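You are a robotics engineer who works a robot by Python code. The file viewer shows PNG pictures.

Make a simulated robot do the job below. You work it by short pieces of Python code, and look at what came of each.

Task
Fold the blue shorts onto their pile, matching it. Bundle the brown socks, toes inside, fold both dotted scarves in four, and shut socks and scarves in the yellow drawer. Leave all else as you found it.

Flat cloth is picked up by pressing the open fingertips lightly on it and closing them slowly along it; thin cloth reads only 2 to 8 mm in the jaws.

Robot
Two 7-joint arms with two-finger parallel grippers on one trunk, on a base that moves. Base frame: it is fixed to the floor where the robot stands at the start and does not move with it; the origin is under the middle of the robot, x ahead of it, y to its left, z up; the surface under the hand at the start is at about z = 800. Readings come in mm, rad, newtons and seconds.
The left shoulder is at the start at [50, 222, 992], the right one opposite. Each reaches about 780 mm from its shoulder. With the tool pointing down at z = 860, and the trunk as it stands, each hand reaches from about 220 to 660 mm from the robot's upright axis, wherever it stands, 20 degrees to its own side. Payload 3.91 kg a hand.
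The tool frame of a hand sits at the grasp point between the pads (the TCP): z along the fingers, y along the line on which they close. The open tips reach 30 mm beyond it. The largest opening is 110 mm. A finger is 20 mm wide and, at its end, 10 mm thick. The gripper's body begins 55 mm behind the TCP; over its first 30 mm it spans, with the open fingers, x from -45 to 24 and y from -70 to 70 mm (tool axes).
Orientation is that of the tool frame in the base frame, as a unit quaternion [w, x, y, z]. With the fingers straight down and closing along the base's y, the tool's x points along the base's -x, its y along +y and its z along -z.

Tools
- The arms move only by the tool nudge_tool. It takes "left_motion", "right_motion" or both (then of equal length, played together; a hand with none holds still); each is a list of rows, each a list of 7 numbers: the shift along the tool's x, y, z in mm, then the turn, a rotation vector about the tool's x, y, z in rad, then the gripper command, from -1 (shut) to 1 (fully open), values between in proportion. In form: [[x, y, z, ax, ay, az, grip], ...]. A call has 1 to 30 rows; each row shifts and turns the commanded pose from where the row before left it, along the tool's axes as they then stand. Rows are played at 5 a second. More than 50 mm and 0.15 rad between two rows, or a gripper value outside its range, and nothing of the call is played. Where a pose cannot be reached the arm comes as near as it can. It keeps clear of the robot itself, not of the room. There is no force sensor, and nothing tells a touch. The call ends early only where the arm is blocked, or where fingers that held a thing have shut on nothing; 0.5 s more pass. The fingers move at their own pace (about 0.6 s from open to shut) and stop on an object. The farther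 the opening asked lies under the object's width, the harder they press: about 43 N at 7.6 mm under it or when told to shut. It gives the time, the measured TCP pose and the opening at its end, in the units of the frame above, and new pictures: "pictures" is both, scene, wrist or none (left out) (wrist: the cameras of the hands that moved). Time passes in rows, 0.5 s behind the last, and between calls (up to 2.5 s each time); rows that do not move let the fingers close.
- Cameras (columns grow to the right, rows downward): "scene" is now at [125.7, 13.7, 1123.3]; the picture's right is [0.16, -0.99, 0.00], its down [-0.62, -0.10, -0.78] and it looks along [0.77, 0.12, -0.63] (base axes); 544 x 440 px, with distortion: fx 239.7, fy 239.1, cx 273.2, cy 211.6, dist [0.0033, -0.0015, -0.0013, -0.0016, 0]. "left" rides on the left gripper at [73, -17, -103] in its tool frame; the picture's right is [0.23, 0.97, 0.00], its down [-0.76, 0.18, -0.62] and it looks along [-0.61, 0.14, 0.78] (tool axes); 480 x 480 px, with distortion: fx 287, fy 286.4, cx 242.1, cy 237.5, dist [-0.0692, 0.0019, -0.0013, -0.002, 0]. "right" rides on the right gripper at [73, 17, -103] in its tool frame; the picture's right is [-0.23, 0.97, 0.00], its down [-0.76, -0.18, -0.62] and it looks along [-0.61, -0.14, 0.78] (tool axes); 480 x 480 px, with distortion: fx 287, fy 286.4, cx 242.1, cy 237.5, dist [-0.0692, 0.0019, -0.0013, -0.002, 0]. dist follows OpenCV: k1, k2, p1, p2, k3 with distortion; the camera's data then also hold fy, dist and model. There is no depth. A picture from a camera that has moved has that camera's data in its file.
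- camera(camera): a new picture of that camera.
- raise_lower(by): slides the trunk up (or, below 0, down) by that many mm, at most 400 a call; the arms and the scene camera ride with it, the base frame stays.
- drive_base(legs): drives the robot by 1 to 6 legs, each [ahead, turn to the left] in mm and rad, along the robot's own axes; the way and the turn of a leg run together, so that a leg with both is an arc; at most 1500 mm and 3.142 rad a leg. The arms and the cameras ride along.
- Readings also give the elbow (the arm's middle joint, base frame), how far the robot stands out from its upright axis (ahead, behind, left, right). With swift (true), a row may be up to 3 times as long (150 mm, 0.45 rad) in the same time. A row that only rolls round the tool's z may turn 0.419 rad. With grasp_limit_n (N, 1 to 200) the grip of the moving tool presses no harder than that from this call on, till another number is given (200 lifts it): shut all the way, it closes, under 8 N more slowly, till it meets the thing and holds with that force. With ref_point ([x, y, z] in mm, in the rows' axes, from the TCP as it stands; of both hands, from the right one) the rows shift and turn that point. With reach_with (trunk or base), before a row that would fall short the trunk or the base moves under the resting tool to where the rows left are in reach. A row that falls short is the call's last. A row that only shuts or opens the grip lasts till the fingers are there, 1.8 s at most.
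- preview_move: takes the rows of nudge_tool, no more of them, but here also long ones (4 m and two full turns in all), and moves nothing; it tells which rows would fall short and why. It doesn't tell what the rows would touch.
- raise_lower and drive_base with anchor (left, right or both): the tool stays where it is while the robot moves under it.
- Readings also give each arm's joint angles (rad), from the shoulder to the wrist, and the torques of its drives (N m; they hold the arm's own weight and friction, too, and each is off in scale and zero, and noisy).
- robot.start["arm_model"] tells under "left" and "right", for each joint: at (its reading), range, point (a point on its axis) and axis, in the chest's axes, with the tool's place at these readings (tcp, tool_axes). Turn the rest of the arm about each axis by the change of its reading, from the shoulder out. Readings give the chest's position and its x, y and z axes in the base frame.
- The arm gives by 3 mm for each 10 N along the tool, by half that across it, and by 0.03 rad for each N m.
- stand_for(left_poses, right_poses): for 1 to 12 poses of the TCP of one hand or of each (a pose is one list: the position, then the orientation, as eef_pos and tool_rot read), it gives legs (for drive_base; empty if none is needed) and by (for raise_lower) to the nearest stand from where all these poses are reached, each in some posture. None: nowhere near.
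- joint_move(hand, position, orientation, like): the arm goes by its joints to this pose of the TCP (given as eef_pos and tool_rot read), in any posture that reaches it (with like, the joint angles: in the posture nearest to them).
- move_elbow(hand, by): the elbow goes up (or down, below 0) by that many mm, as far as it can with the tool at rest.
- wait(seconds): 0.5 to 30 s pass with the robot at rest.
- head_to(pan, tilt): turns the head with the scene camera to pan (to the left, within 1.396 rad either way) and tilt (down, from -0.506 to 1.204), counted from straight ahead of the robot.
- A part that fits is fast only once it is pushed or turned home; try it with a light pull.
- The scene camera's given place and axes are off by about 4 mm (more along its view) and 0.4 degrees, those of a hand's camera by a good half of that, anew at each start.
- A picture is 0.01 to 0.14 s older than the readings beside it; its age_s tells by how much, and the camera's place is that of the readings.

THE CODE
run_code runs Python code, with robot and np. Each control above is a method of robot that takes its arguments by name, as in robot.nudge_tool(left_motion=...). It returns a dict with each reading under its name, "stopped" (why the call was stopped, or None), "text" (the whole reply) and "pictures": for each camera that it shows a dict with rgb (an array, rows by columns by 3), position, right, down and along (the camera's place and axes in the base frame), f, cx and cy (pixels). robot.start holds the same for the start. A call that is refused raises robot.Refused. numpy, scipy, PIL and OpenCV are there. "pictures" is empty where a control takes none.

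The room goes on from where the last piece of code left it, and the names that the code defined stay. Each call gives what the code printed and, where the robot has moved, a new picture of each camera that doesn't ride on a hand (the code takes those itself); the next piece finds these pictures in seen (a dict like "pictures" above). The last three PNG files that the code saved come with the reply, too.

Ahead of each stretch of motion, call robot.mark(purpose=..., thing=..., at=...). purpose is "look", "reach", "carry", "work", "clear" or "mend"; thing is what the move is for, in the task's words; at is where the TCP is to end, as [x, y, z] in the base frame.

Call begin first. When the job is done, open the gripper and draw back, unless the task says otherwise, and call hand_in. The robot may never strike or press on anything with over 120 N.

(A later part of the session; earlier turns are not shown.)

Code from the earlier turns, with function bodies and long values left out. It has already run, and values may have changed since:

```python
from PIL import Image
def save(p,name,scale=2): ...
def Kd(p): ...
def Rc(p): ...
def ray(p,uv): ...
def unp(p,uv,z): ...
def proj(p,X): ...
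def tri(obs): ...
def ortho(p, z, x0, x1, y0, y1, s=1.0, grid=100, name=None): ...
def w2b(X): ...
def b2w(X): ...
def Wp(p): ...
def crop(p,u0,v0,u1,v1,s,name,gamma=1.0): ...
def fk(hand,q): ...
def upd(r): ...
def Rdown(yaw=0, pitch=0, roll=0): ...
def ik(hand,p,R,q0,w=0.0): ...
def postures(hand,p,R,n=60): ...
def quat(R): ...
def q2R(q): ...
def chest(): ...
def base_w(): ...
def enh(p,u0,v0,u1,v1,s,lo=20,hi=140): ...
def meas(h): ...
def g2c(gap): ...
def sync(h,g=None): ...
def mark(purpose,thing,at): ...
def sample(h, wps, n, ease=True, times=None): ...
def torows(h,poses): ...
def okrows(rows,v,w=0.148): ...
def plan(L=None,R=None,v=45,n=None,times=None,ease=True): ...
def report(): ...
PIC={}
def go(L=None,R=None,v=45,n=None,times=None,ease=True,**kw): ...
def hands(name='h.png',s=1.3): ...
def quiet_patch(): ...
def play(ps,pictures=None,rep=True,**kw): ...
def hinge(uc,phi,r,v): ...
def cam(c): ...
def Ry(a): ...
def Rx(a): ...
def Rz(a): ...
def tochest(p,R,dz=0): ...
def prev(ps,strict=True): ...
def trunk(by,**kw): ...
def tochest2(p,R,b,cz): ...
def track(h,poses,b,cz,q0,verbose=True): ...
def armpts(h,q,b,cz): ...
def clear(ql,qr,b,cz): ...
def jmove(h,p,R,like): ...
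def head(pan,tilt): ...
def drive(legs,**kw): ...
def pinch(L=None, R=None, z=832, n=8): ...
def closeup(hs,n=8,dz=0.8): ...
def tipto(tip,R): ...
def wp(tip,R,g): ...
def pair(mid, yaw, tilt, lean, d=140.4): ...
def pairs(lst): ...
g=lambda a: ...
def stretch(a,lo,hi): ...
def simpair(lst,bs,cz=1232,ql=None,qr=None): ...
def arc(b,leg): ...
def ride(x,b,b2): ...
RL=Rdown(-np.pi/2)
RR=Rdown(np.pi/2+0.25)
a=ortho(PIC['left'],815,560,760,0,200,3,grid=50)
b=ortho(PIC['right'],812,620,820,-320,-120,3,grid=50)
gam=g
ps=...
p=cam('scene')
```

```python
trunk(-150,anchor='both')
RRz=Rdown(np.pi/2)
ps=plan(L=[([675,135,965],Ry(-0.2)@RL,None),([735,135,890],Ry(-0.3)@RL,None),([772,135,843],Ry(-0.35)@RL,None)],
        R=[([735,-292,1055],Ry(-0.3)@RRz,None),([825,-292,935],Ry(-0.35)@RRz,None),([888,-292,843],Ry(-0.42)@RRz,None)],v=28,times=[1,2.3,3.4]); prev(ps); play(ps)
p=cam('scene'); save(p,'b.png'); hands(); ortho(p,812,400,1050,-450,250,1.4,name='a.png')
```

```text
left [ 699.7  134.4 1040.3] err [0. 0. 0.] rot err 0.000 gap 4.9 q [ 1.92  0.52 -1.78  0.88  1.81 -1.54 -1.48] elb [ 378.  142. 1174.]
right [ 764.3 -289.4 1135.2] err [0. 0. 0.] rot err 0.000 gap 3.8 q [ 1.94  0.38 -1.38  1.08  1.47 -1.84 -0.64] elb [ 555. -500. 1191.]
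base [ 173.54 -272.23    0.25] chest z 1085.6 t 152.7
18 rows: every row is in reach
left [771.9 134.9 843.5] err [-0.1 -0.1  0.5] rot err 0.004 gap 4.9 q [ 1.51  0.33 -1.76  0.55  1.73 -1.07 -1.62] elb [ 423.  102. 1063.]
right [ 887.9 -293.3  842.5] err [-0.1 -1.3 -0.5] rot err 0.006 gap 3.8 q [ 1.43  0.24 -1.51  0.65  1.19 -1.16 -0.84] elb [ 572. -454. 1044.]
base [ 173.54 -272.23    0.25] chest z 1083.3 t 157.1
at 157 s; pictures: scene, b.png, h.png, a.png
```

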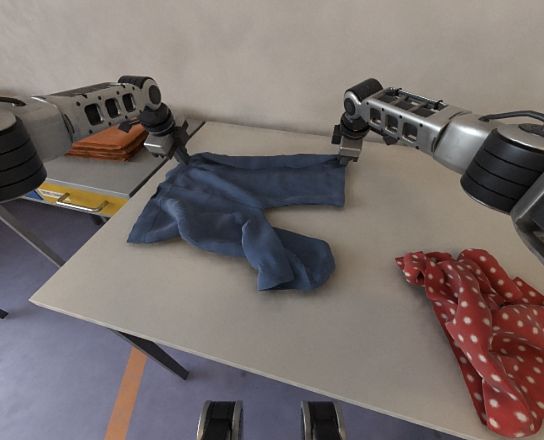

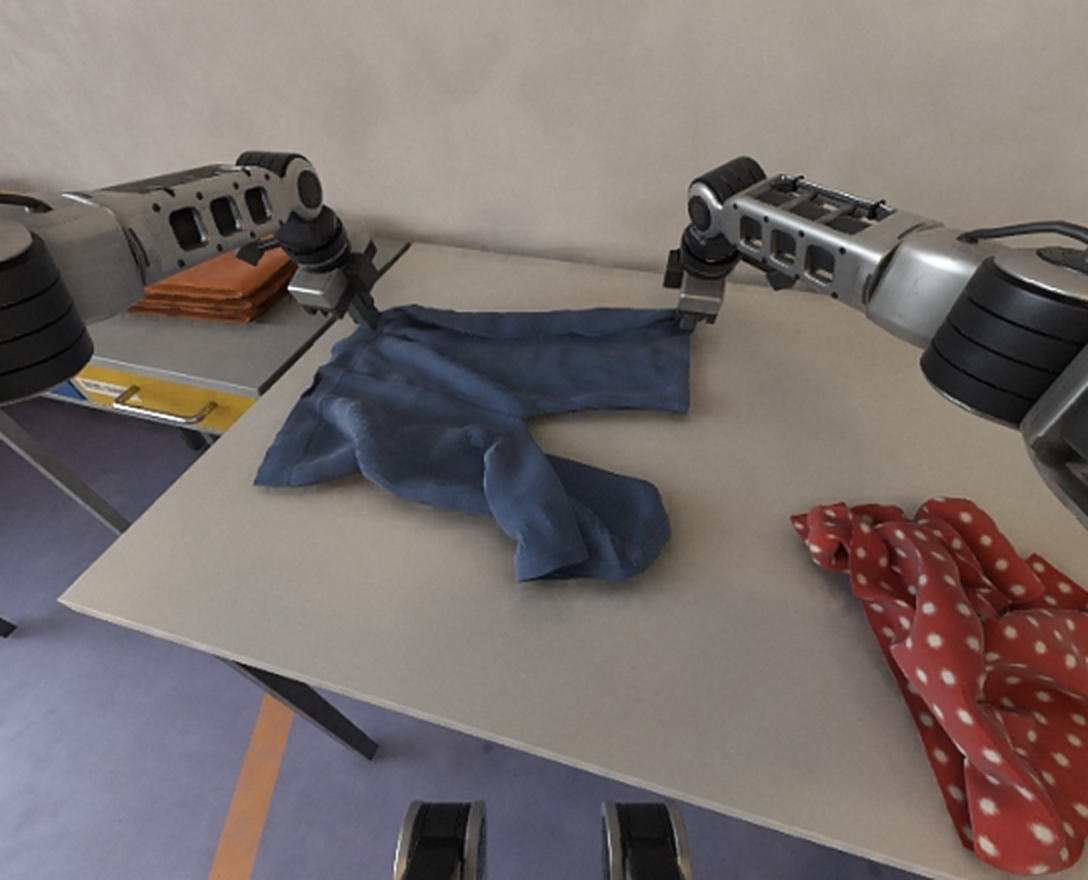

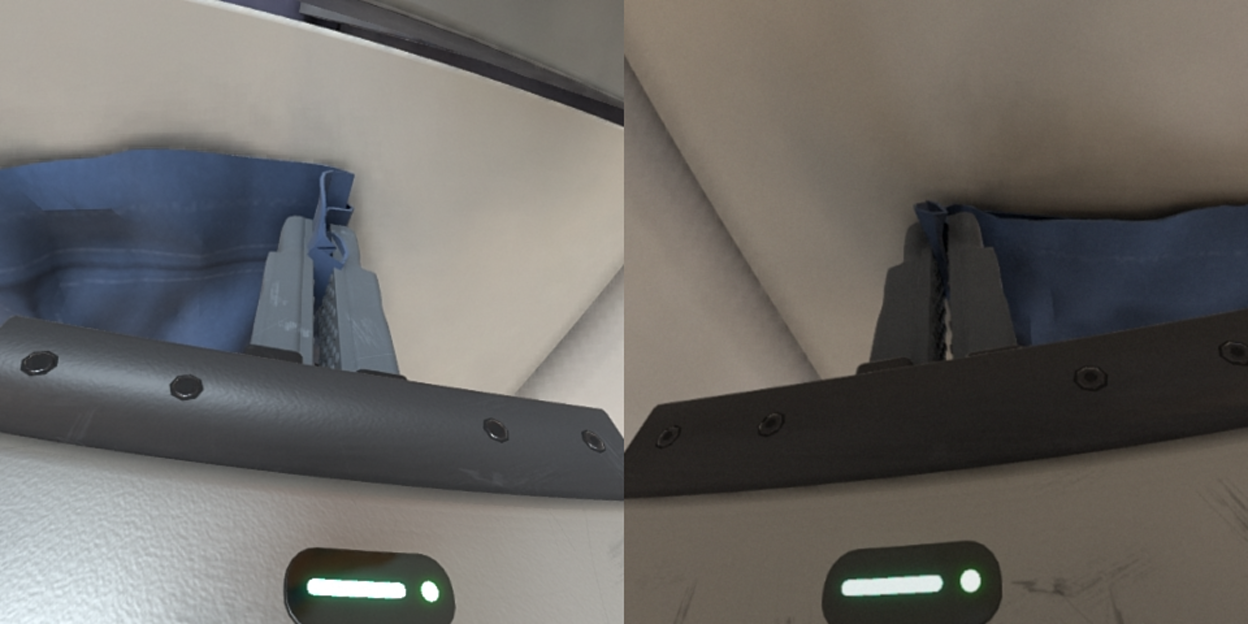

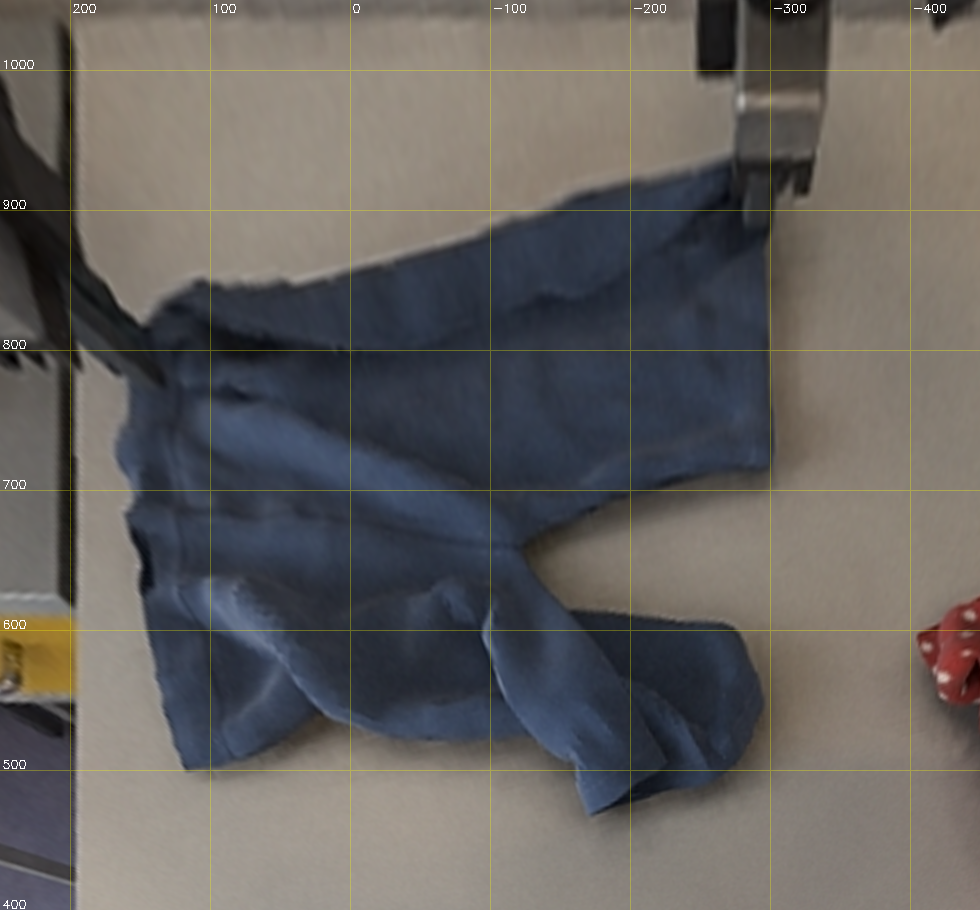

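```python
L=[wp([812,135,815],Ry(-0.47)@RL,0),wp([830,135,826],Ry(-0.55)@RL,36),wp([868,135,828],Ry(-0.76)@RL,36),wp([872,135,868],Ry(-0.8)@RL,36)]
R=[wp([932,-292,815],Ry(-0.55)@RRz,0),wp([950,-292,827],Ry(-0.62)@RRz,36),wp([985,-292,829],Ry(-0.82)@RRz,36),wp([987,-292,870],Ry(-0.86)@RRz,36)]
ps=plan(L=L,R=R,n=16,times=[4,7,12,16]); prev(ps); play(ps)
p=cam('scene'); hands(); ortho(p,812,400,1050,-450,250,1.4,name='a.png')
```

```text
16 rows: left hand would fall short: row 10 (row 10: the arm is stretched; short by 8.0 mm and 0.035 rad; another posture of the arm reaches the last pose; with reach_with the robot looks for a place from which the rows are in reach)
Traceback (most recent call last):
  File "code51", line 4, in <module>
    ps=plan(L=L,R=R,n=16,times=[4,7,12,16]); prev(ps); play(ps)
                                             ~~~~^^^^
  File "code25", line 13, in prev
    if strict and not ok: raise Exception('preview short')
                          ^^^^^^^^^^^^^^^^^^^^^^^^^^^^^^^^
Exception: preview short
at 157 s; pictures: scene
```

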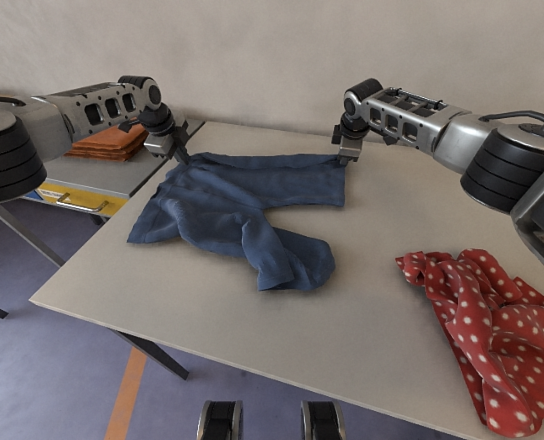

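```python
L=[wp([805,135,815],Ry(-0.47)@RL,0),wp([821,135,826],Ry(-0.56)@RL,36),wp([858,135,828],Ry(-0.78)@RL,36),wp([864,135,868],Ry(-0.82)@RL,36)]
R=[wp([930,-292,815],Ry(-0.55)@RRz,0),wp([947,-292,827],Ry(-0.62)@RRz,36),wp([983,-292,829],Ry(-0.82)@RRz,36),wp([987,-292,870],Ry(-0.86)@RRz,36)]
ps=plan(L=L,R=R,n=16,times=[4,7,12,16]); prev(ps); play(ps)
p=cam('scene'); hands(); ortho(p,812,400,1050,-450,250,1.4,name='a.png')
```

```text
16 rows: every row is in reach
left [842.  135.9 888.9] err [-0.1  0.9  0.4] rot err 0.004 gap 36.0 q [ 1.49  0.36 -1.7   0.58  1.71 -0.61 -1.63] elb [ 419.  108. 1059.]
right [ 963.7 -292.2  889.8] err [-0.5 -0.2  0.2] rot err 0.005 gap 35.3 q [ 1.45  0.17 -1.57  0.5   0.91 -0.79 -0.7 ] elb [ 570. -433. 1048.]
base [ 173.54 -272.23    0.25] chest z 1084.0 t 160.8
at 161 s; pictures: scene, h.png, a.png
```

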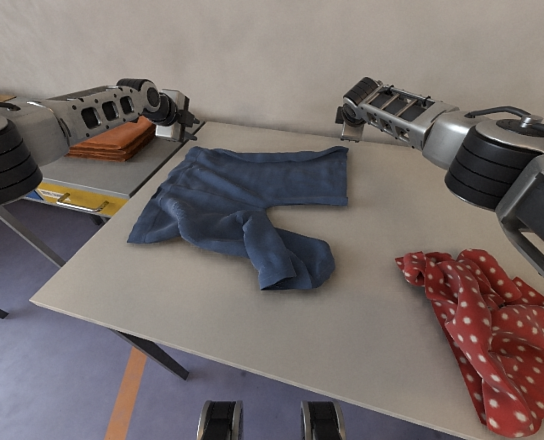

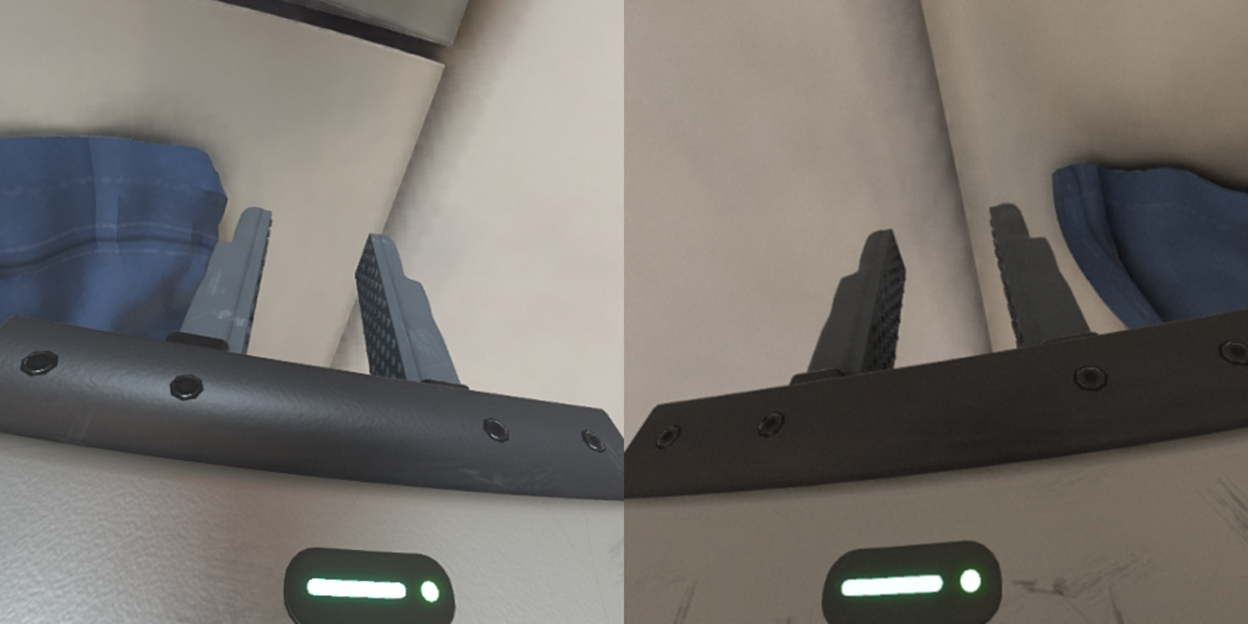

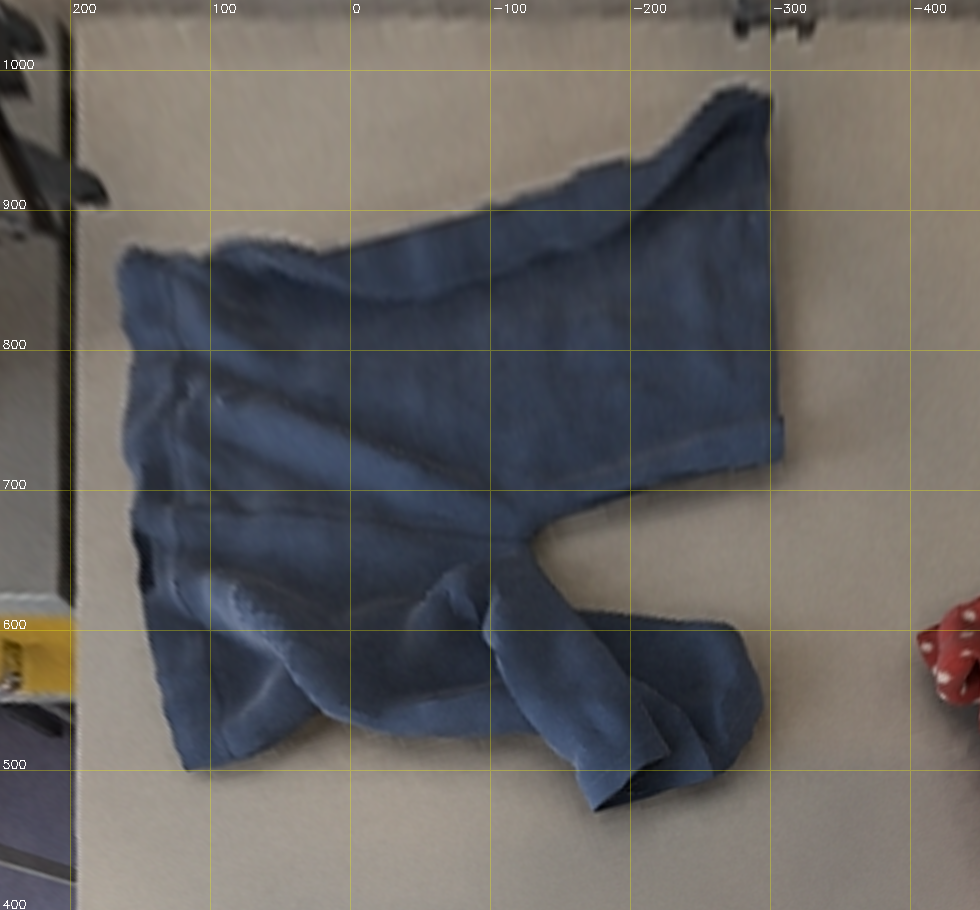

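```python
drive([[0,-0.25]])
RS=Rdown(0.15,0.5)
ps=plan(L=[wp([830,-55,880],Rdown(-0.7,0,0)@np.eye(3) if False else Ry(-0.6)@Rdown(-0.7),60),wp([790,-60,850],RS,80)],
        R=[([760,-350,925],Ry(-0.3)@RRz,50),([590,-262,895],RRz,60)],times=[1,2]); prev(ps); play(ps)
p=cam('scene'); hands(); a=ortho(PIC['left'],820,700,1000,-220,80,2,grid=50); b=ortho(PIC['right'],812,420,720,-350,-50,2,grid=50); Image.fromarray(gam(np.hstack([a,b]))).save('a.png')
```

```text
left [922.6 -43.1 888.9] err [0. 0. 0.] rot err 0.000 gap 36.0 q [ 1.49  0.36 -1.7   0.6   1.7  -0.6  -1.61] elb [ 505.   36. 1059.]
right [ 935.1 -487.3  889.2] err [0. 0. 0.] rot err 0.000 gap 35.3 q [ 1.45  0.17 -1.57  0.49  0.91 -0.79 -0.71] elb [ 519. -527. 1048.]
base [ 171.74 -276.64    0.01] chest z 1084.0 t 162.3
17 rows: every row is in reach
left [775.7 -62.4 875.7] err [-0.  -0.3 -0.6] rot err 0.004 gap 79.1 q [ 1.68  0.63 -1.87  1.44  1.23 -1.07  1.1 ] elb [ 472.  108. 1105.]
right [ 589.7 -262.4  894.8] err [-0.3 -0.4 -0.2] rot err 0.003 gap 60.5 q [ 1.48  0.22 -1.46  1.61  1.49 -1.67 -0.18] elb [ 518. -541. 1059.]
base [ 171.74 -276.64    0.01] chest z 1083.8 t 166.3
at 166 s; pictures: scene, h.png, a.png
```

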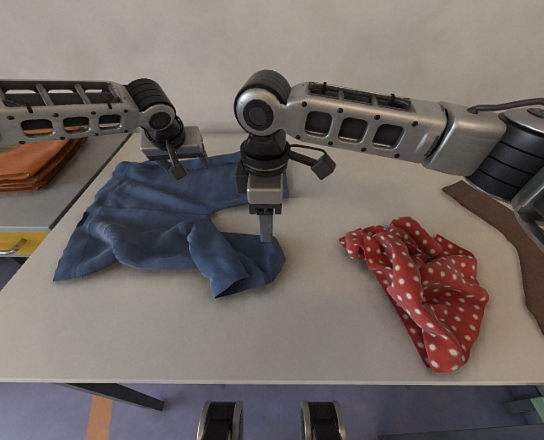

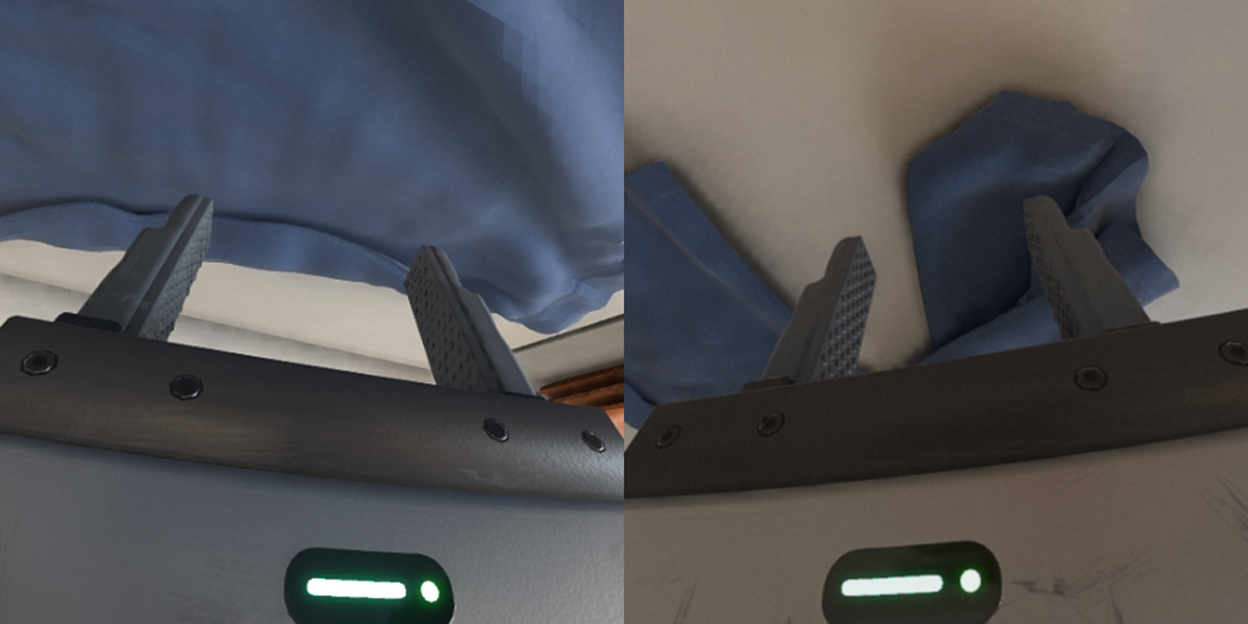

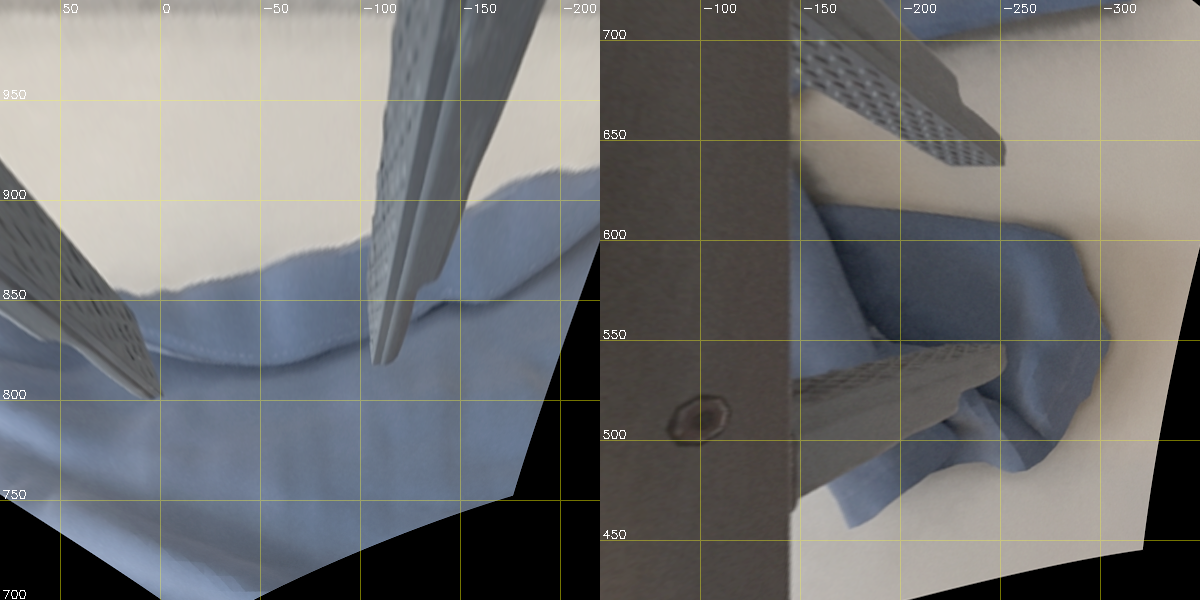

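```python
Image.fromarray(enh(PIC['right'],200,50,440,290,4,10,110)).save('b.png')
mark("mend","blue shorts",[900,-80,850])
L=[wp([802,-88,814],Rdown(0.2,0.5),80),wp([860,-82,815],Rdown(0.2,0.6),80),wp([918,-76,819],Rdown(0.2,0.72),80),wp([922,-72,865],Rdown(0.15,0.72),80)]
ps=plan(L=L,n=15,times=[4,8,12,15]); prev(ps); play(ps)
p=cam('scene'); ortho(p,812,400,1050,-450,250,1.4,name='a.png'); save(cam('left'),'c.png')
```

```text
15 rows: every row is in reach
left [902.6 -75.  887.7] err [ 0.2 -0.   0.1] rot err 0.001 gap 79.1 q [ 1.55  0.27 -1.81  0.73  1.22 -0.84  0.83] elb [ 513.   10. 1077.]
right [ 589.8 -262.3  894.4] err [-0.2 -0.3 -0.6] rot err 0.003 gap 60.5 q [ 1.48  0.22 -1.46  1.61  1.48 -1.66 -0.18] elb [ 518. -541. 1060.]
base [ 171.74 -276.64    0.01] chest z 1085.9 t 169.7
at 170 s; pictures: scene, b.png, a.png, c.png
```

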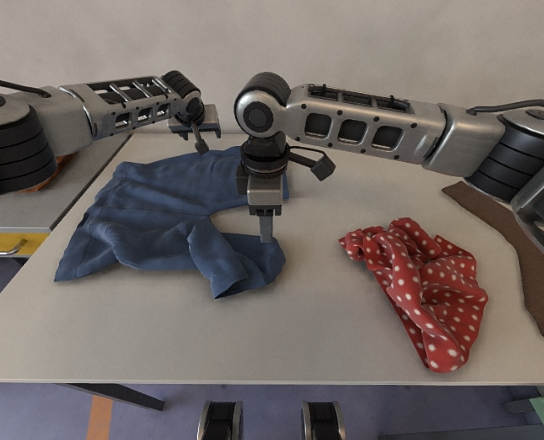

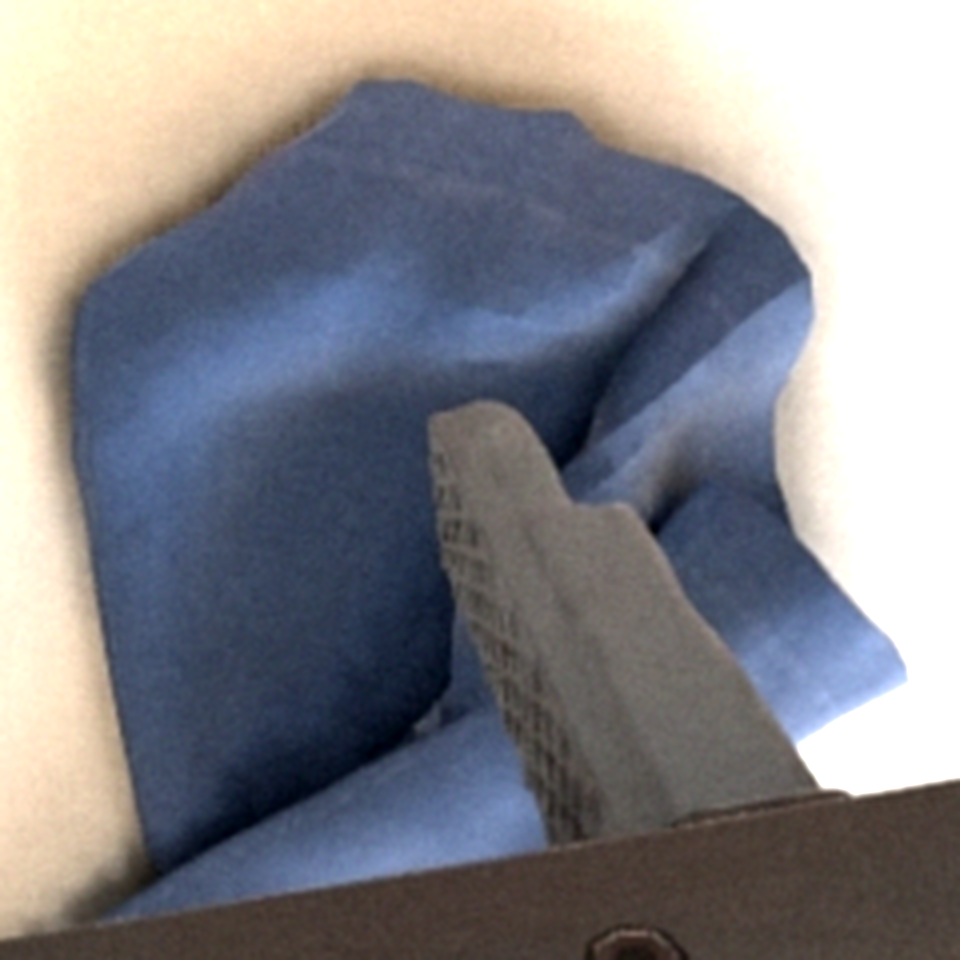

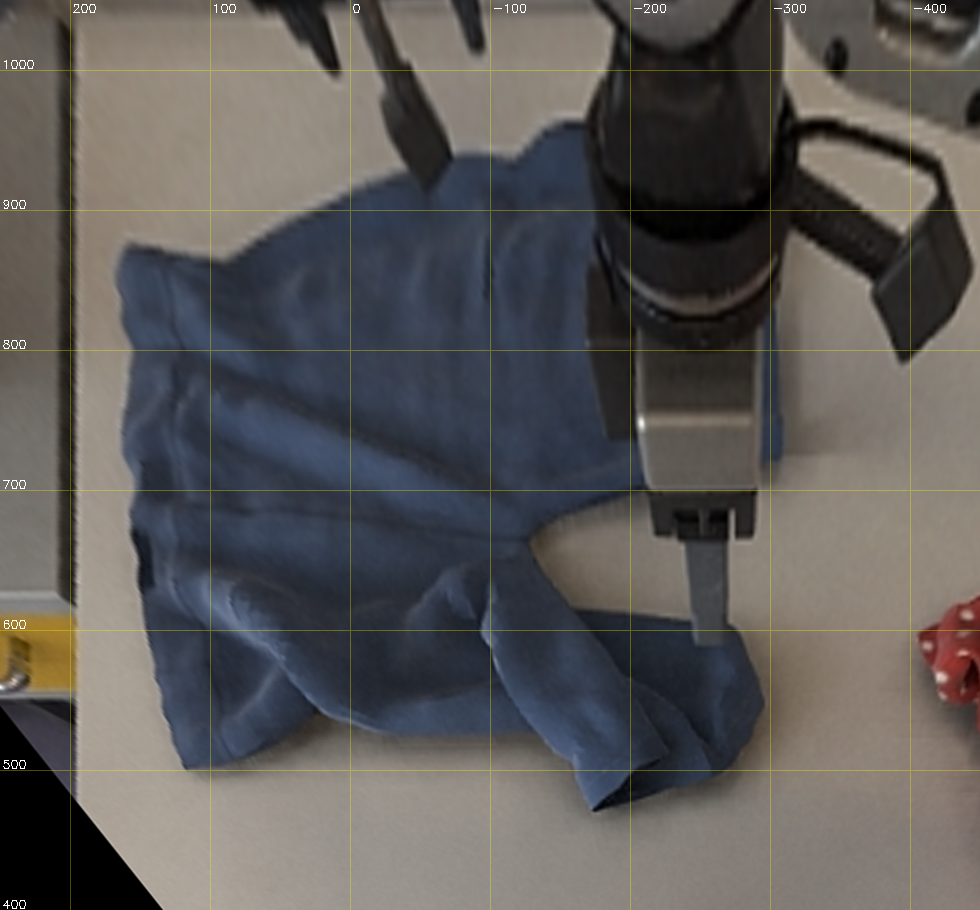

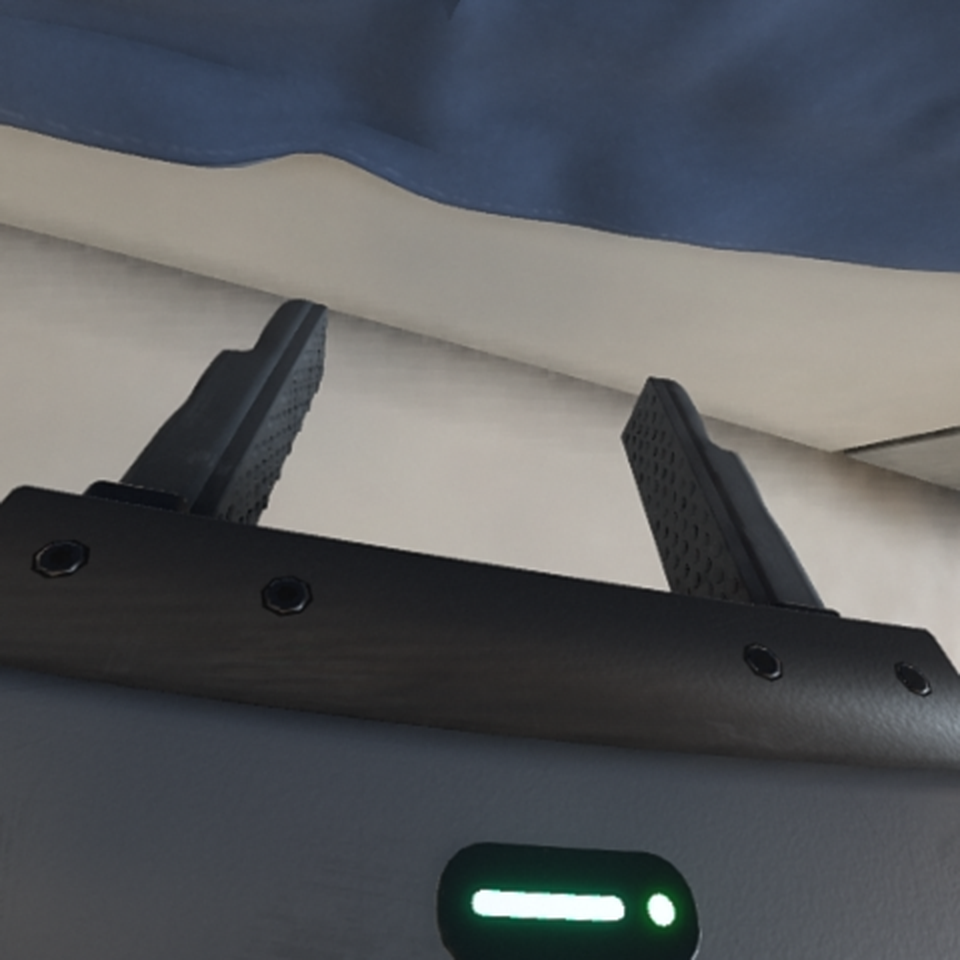

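```python
mark("mend","blue shorts",[535,-282,832])
RLc=Rdown(-np.pi/2+0.15); RRh=Rdown(2.53)
ps=plan(L=[([720,10,935],Ry(-0.3)@Rdown(-0.7),None),([530,100,915],RLc,58),([521,102,880],None,None)],R=[([560,-272,897],Rdown(2.0),None),([538,-280,897],RRh,58),([537,-281,885],None,None)],times=[2,4,5]); prev(ps); play(ps)
hands(); a=ortho(PIC['left'],812,420,640,0,220,2.7,grid=50); b=ortho(PIC['right'],815,430,650,-370,-150,2.7,grid=50); Image.fromarray(gam(np.hstack([a,b]))).save('a.png')
```

```text
18 rows: every row is in reach
left [521.1 101.6 878.7] err [ 0.1 -0.4 -1.3] rot err 0.003 gap 58.1 q [ 1.8   1.47 -1.86  2.06  1.55 -1.5  -0.84] elb [ 269.  242. 1089.]
right [ 537.1 -281.1  885. ] err [ 0.1 -0.1  0. ] rot err 0.006 gap 57.4 q [ 1.46  0.32 -1.48  1.87  1.48 -1.65 -0.98] elb [ 512. -569. 1052.]
base [ 171.74 -276.64    0.01] chest z 1084.0 t 173.6
at 174 s; pictures: scene, h.png, a.png
```

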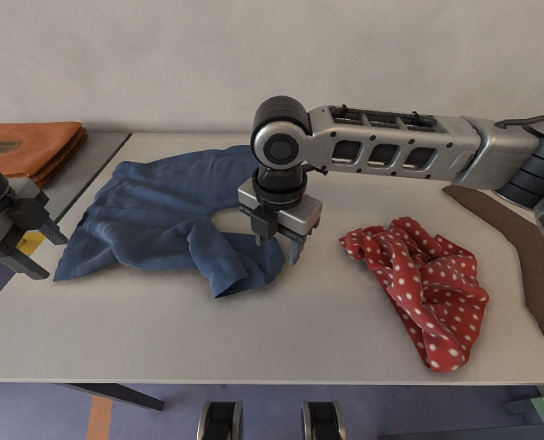

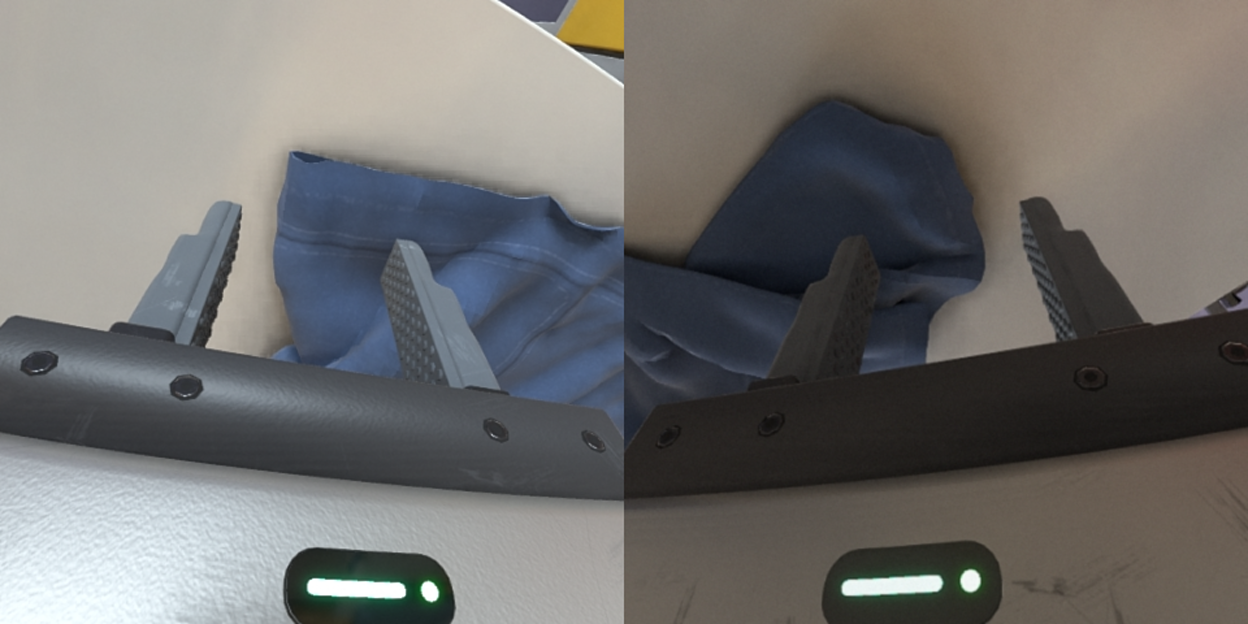

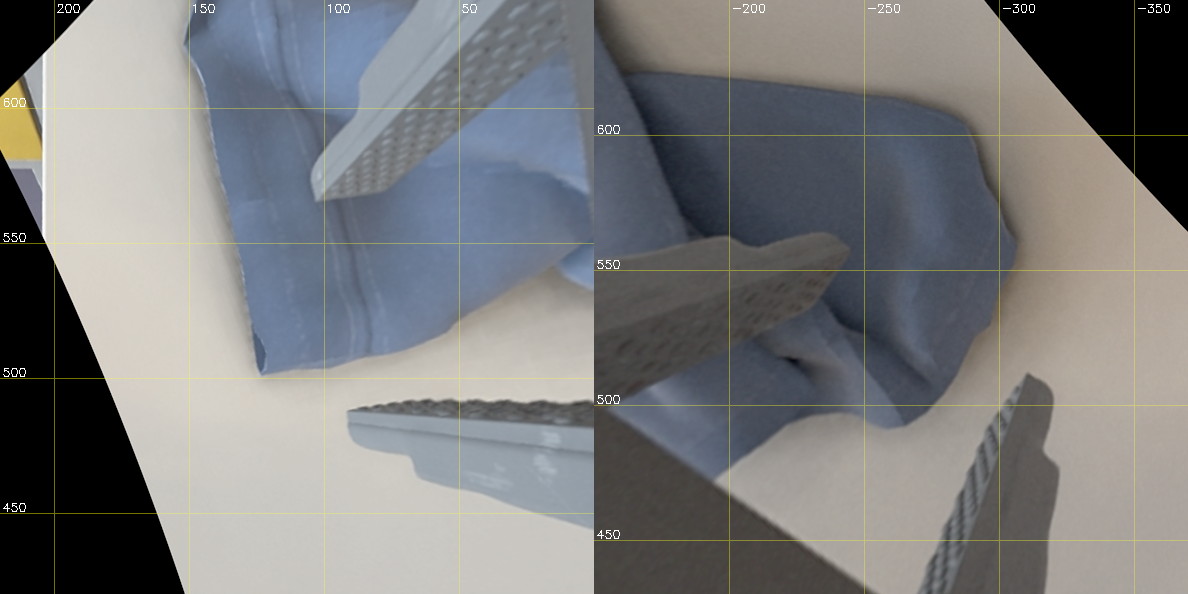

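```python
pinch(L=(523,104),R=(543,-283),z=831.8)
closeup(['left','right'],n=7,dz=0.7)
hands('a.png')
go(L=[([521,108,850],None,None)],R=[([535,-280,900],Rdown(2.3),None)],v=25,rep=False)
trunk(140,anchor='both')
ps=plan(L=[([515,112,852],None,None),([505,116,852],None,None),([495,120,850],None,None)],R=[([505,-270,985],Rdown(1.55),None),([465,-275,960],Rdown(0.75),None),([445,-295,870],Rdown(0.1),None)],times=[1,2,3]); prev(ps); play(ps)
p=cam('scene'); save(p,'b.png'); hands()
```

```text
{'left': array([ 0.4, -0.7,  1.3]), 'right': array([-0.9, -0.2,  1.3])}
left [524.1 103.5 833.9] err [ 1.1 -0.5  1.4] rot err 0.013 gap 7.3 q [ 1.69  1.45 -1.91  2.03  1.48 -1.36 -0.84] elb [ 276.  242. 1084.]
right [ 543.1 -283.2  834.9] err [ 0.1 -0.2  2.4] rot err 0.004 gap 7.3 q [ 1.37  0.32 -1.55  1.83  1.37 -1.58 -1.02] elb [ 508. -569. 1026.]
base [ 171.74 -276.64    0.01] chest z 1084.0 t 182.8
left [521.7 107.7 848.4] err [0. 0. 0.] rot err 0.000 gap 4.5 q [ 1.5   1.28 -2.14  1.84  1.35 -0.97 -0.79] elb [ 320.  228. 1206.]
right [ 534.9 -279.7  899.4] err [0. 0. 0.] rot err 0.000 gap 3.8 q [ 1.25  0.3  -1.67  1.77  1.23 -1.45 -0.79] elb [ 499. -564. 1130.]
base [ 171.74 -276.64    0.01] chest z 1223.0 t 187.0
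19 rows: every row is in reach
left [494.7 119.6 850.4] err [-0.3 -0.4  0.4] rot err 0.003 gap 4.5 q [ 1.5   1.39 -2.15  1.91  1.31 -0.97 -0.81] elb [ 290.  237. 1207.]
right [ 444.5 -294.9  870.6] err [-0.5  0.1  0.6] rot err 0.002 gap 3.8 q [ 0.94  0.36 -1.58  2.04  0.94 -1.63  1.57] elb [ 455. -583. 1056.]
base [ 171.74 -276.64    0.01] chest z 1223.1 t 191.3
at 191 s; pictures: scene, a.png, b.png, h.png
```

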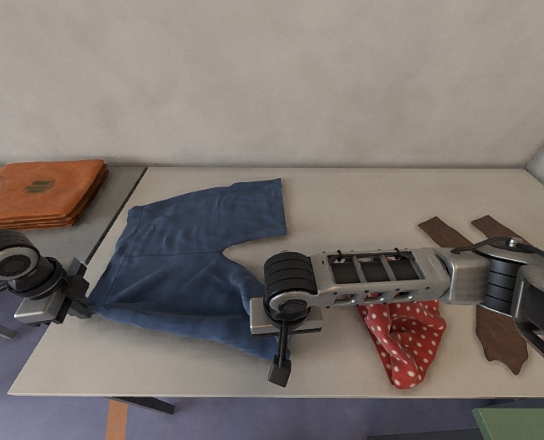

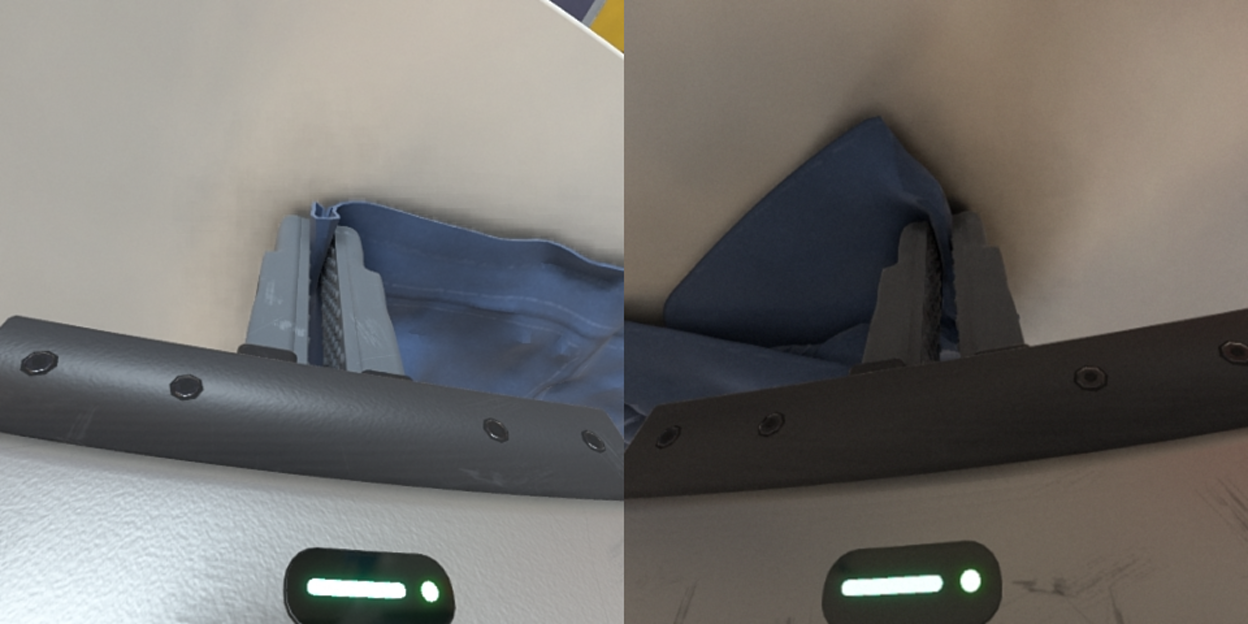

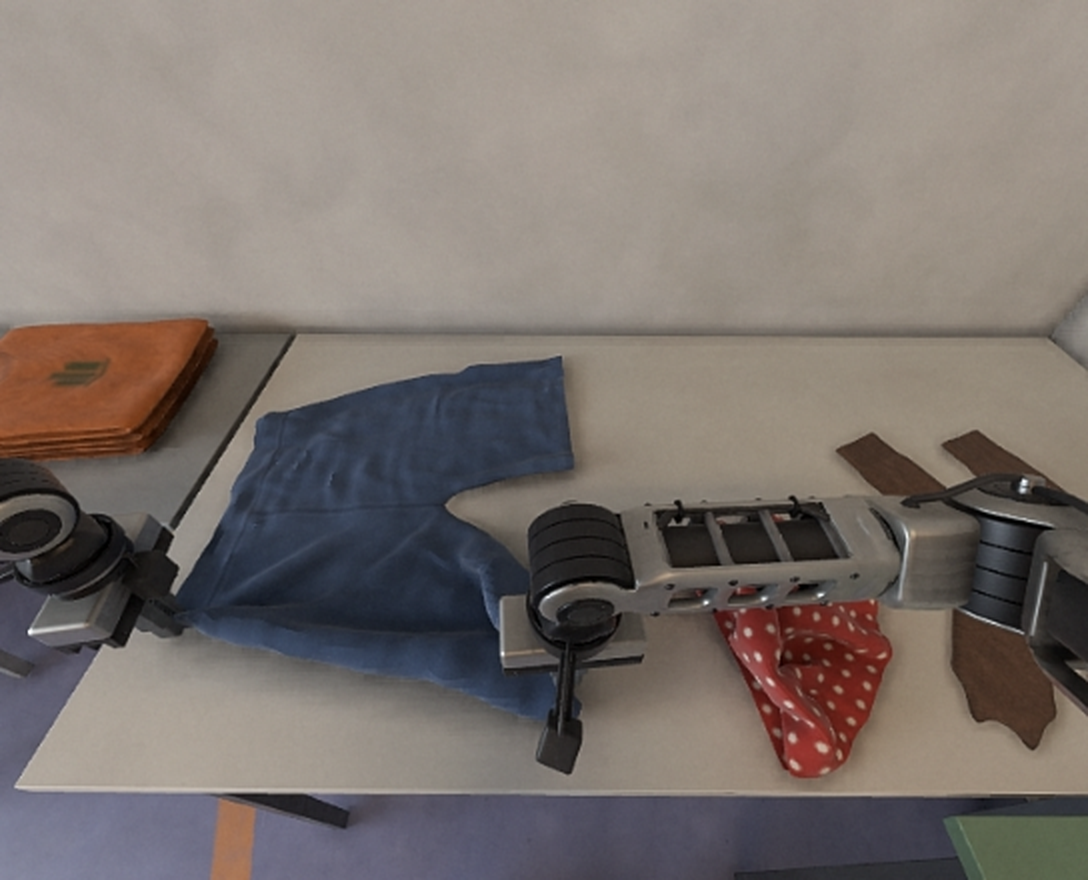

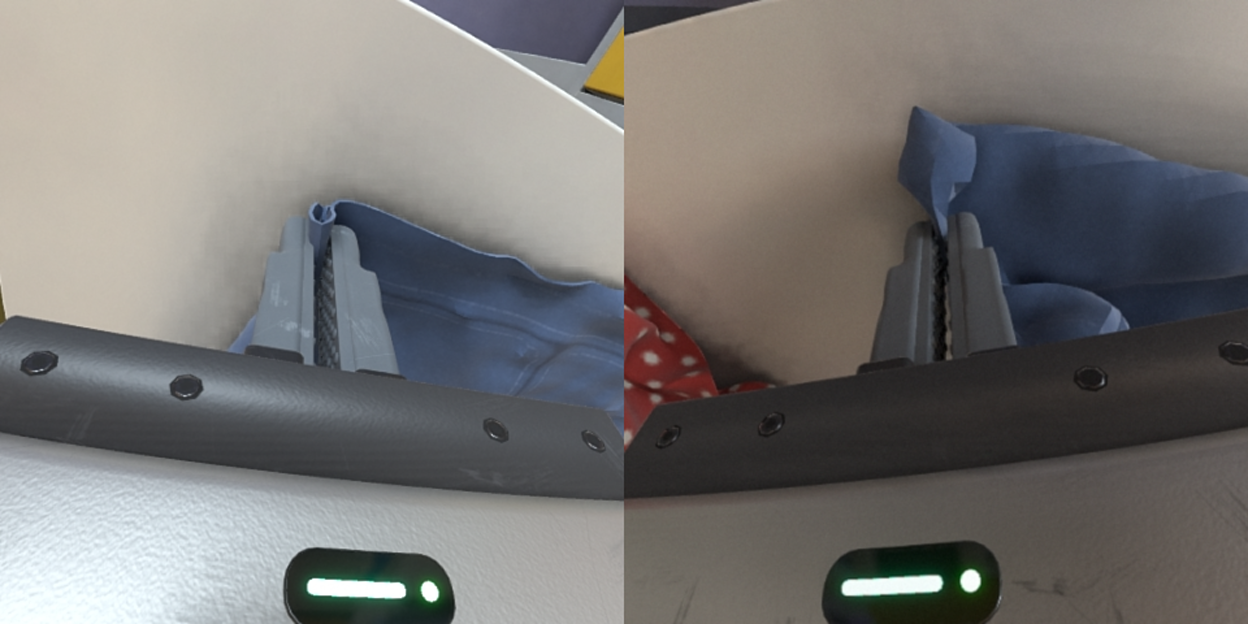

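```python
ps=plan(R=[([432,-300,845],Rdown(0.05),0),([432,-316,845],None,36),([430,-355,846],None,36),([425,-345,900],Rdown(0.6),50),([420,-310,915],Rdown(np.pi/2),58)],n=24,times=[3,6,10,15,24]); prev(ps); play(ps)
p=cam('scene'); save(p,'b.png'); save(cam('right'),'c.png'); Image.fromarray(gam(ortho(PIC['right'],812,320,620,-400,-100,3,grid=50))).save('a.png')
```

```text
24 rows: every row is in reach
left [494.8 119.7 850.5] err [-0.2 -0.3  0.5] rot err 0.003 gap 4.5 q [ 1.5   1.38 -2.15  1.91  1.3  -0.97 -0.81] elb [ 291.  237. 1208.]
right [ 420.  -310.   915.8] err [-0.   0.   0.8] rot err 0.004 gap 56.7 q [ 1.23  0.38 -1.75  2.22  1.13 -1.53  0.31] elb [ 491. -588. 1126.]
base [ 171.74 -276.64    0.01] chest z 1223.9 t 196.5
at 197 s; pictures: scene, b.png, c.png, a.png
```

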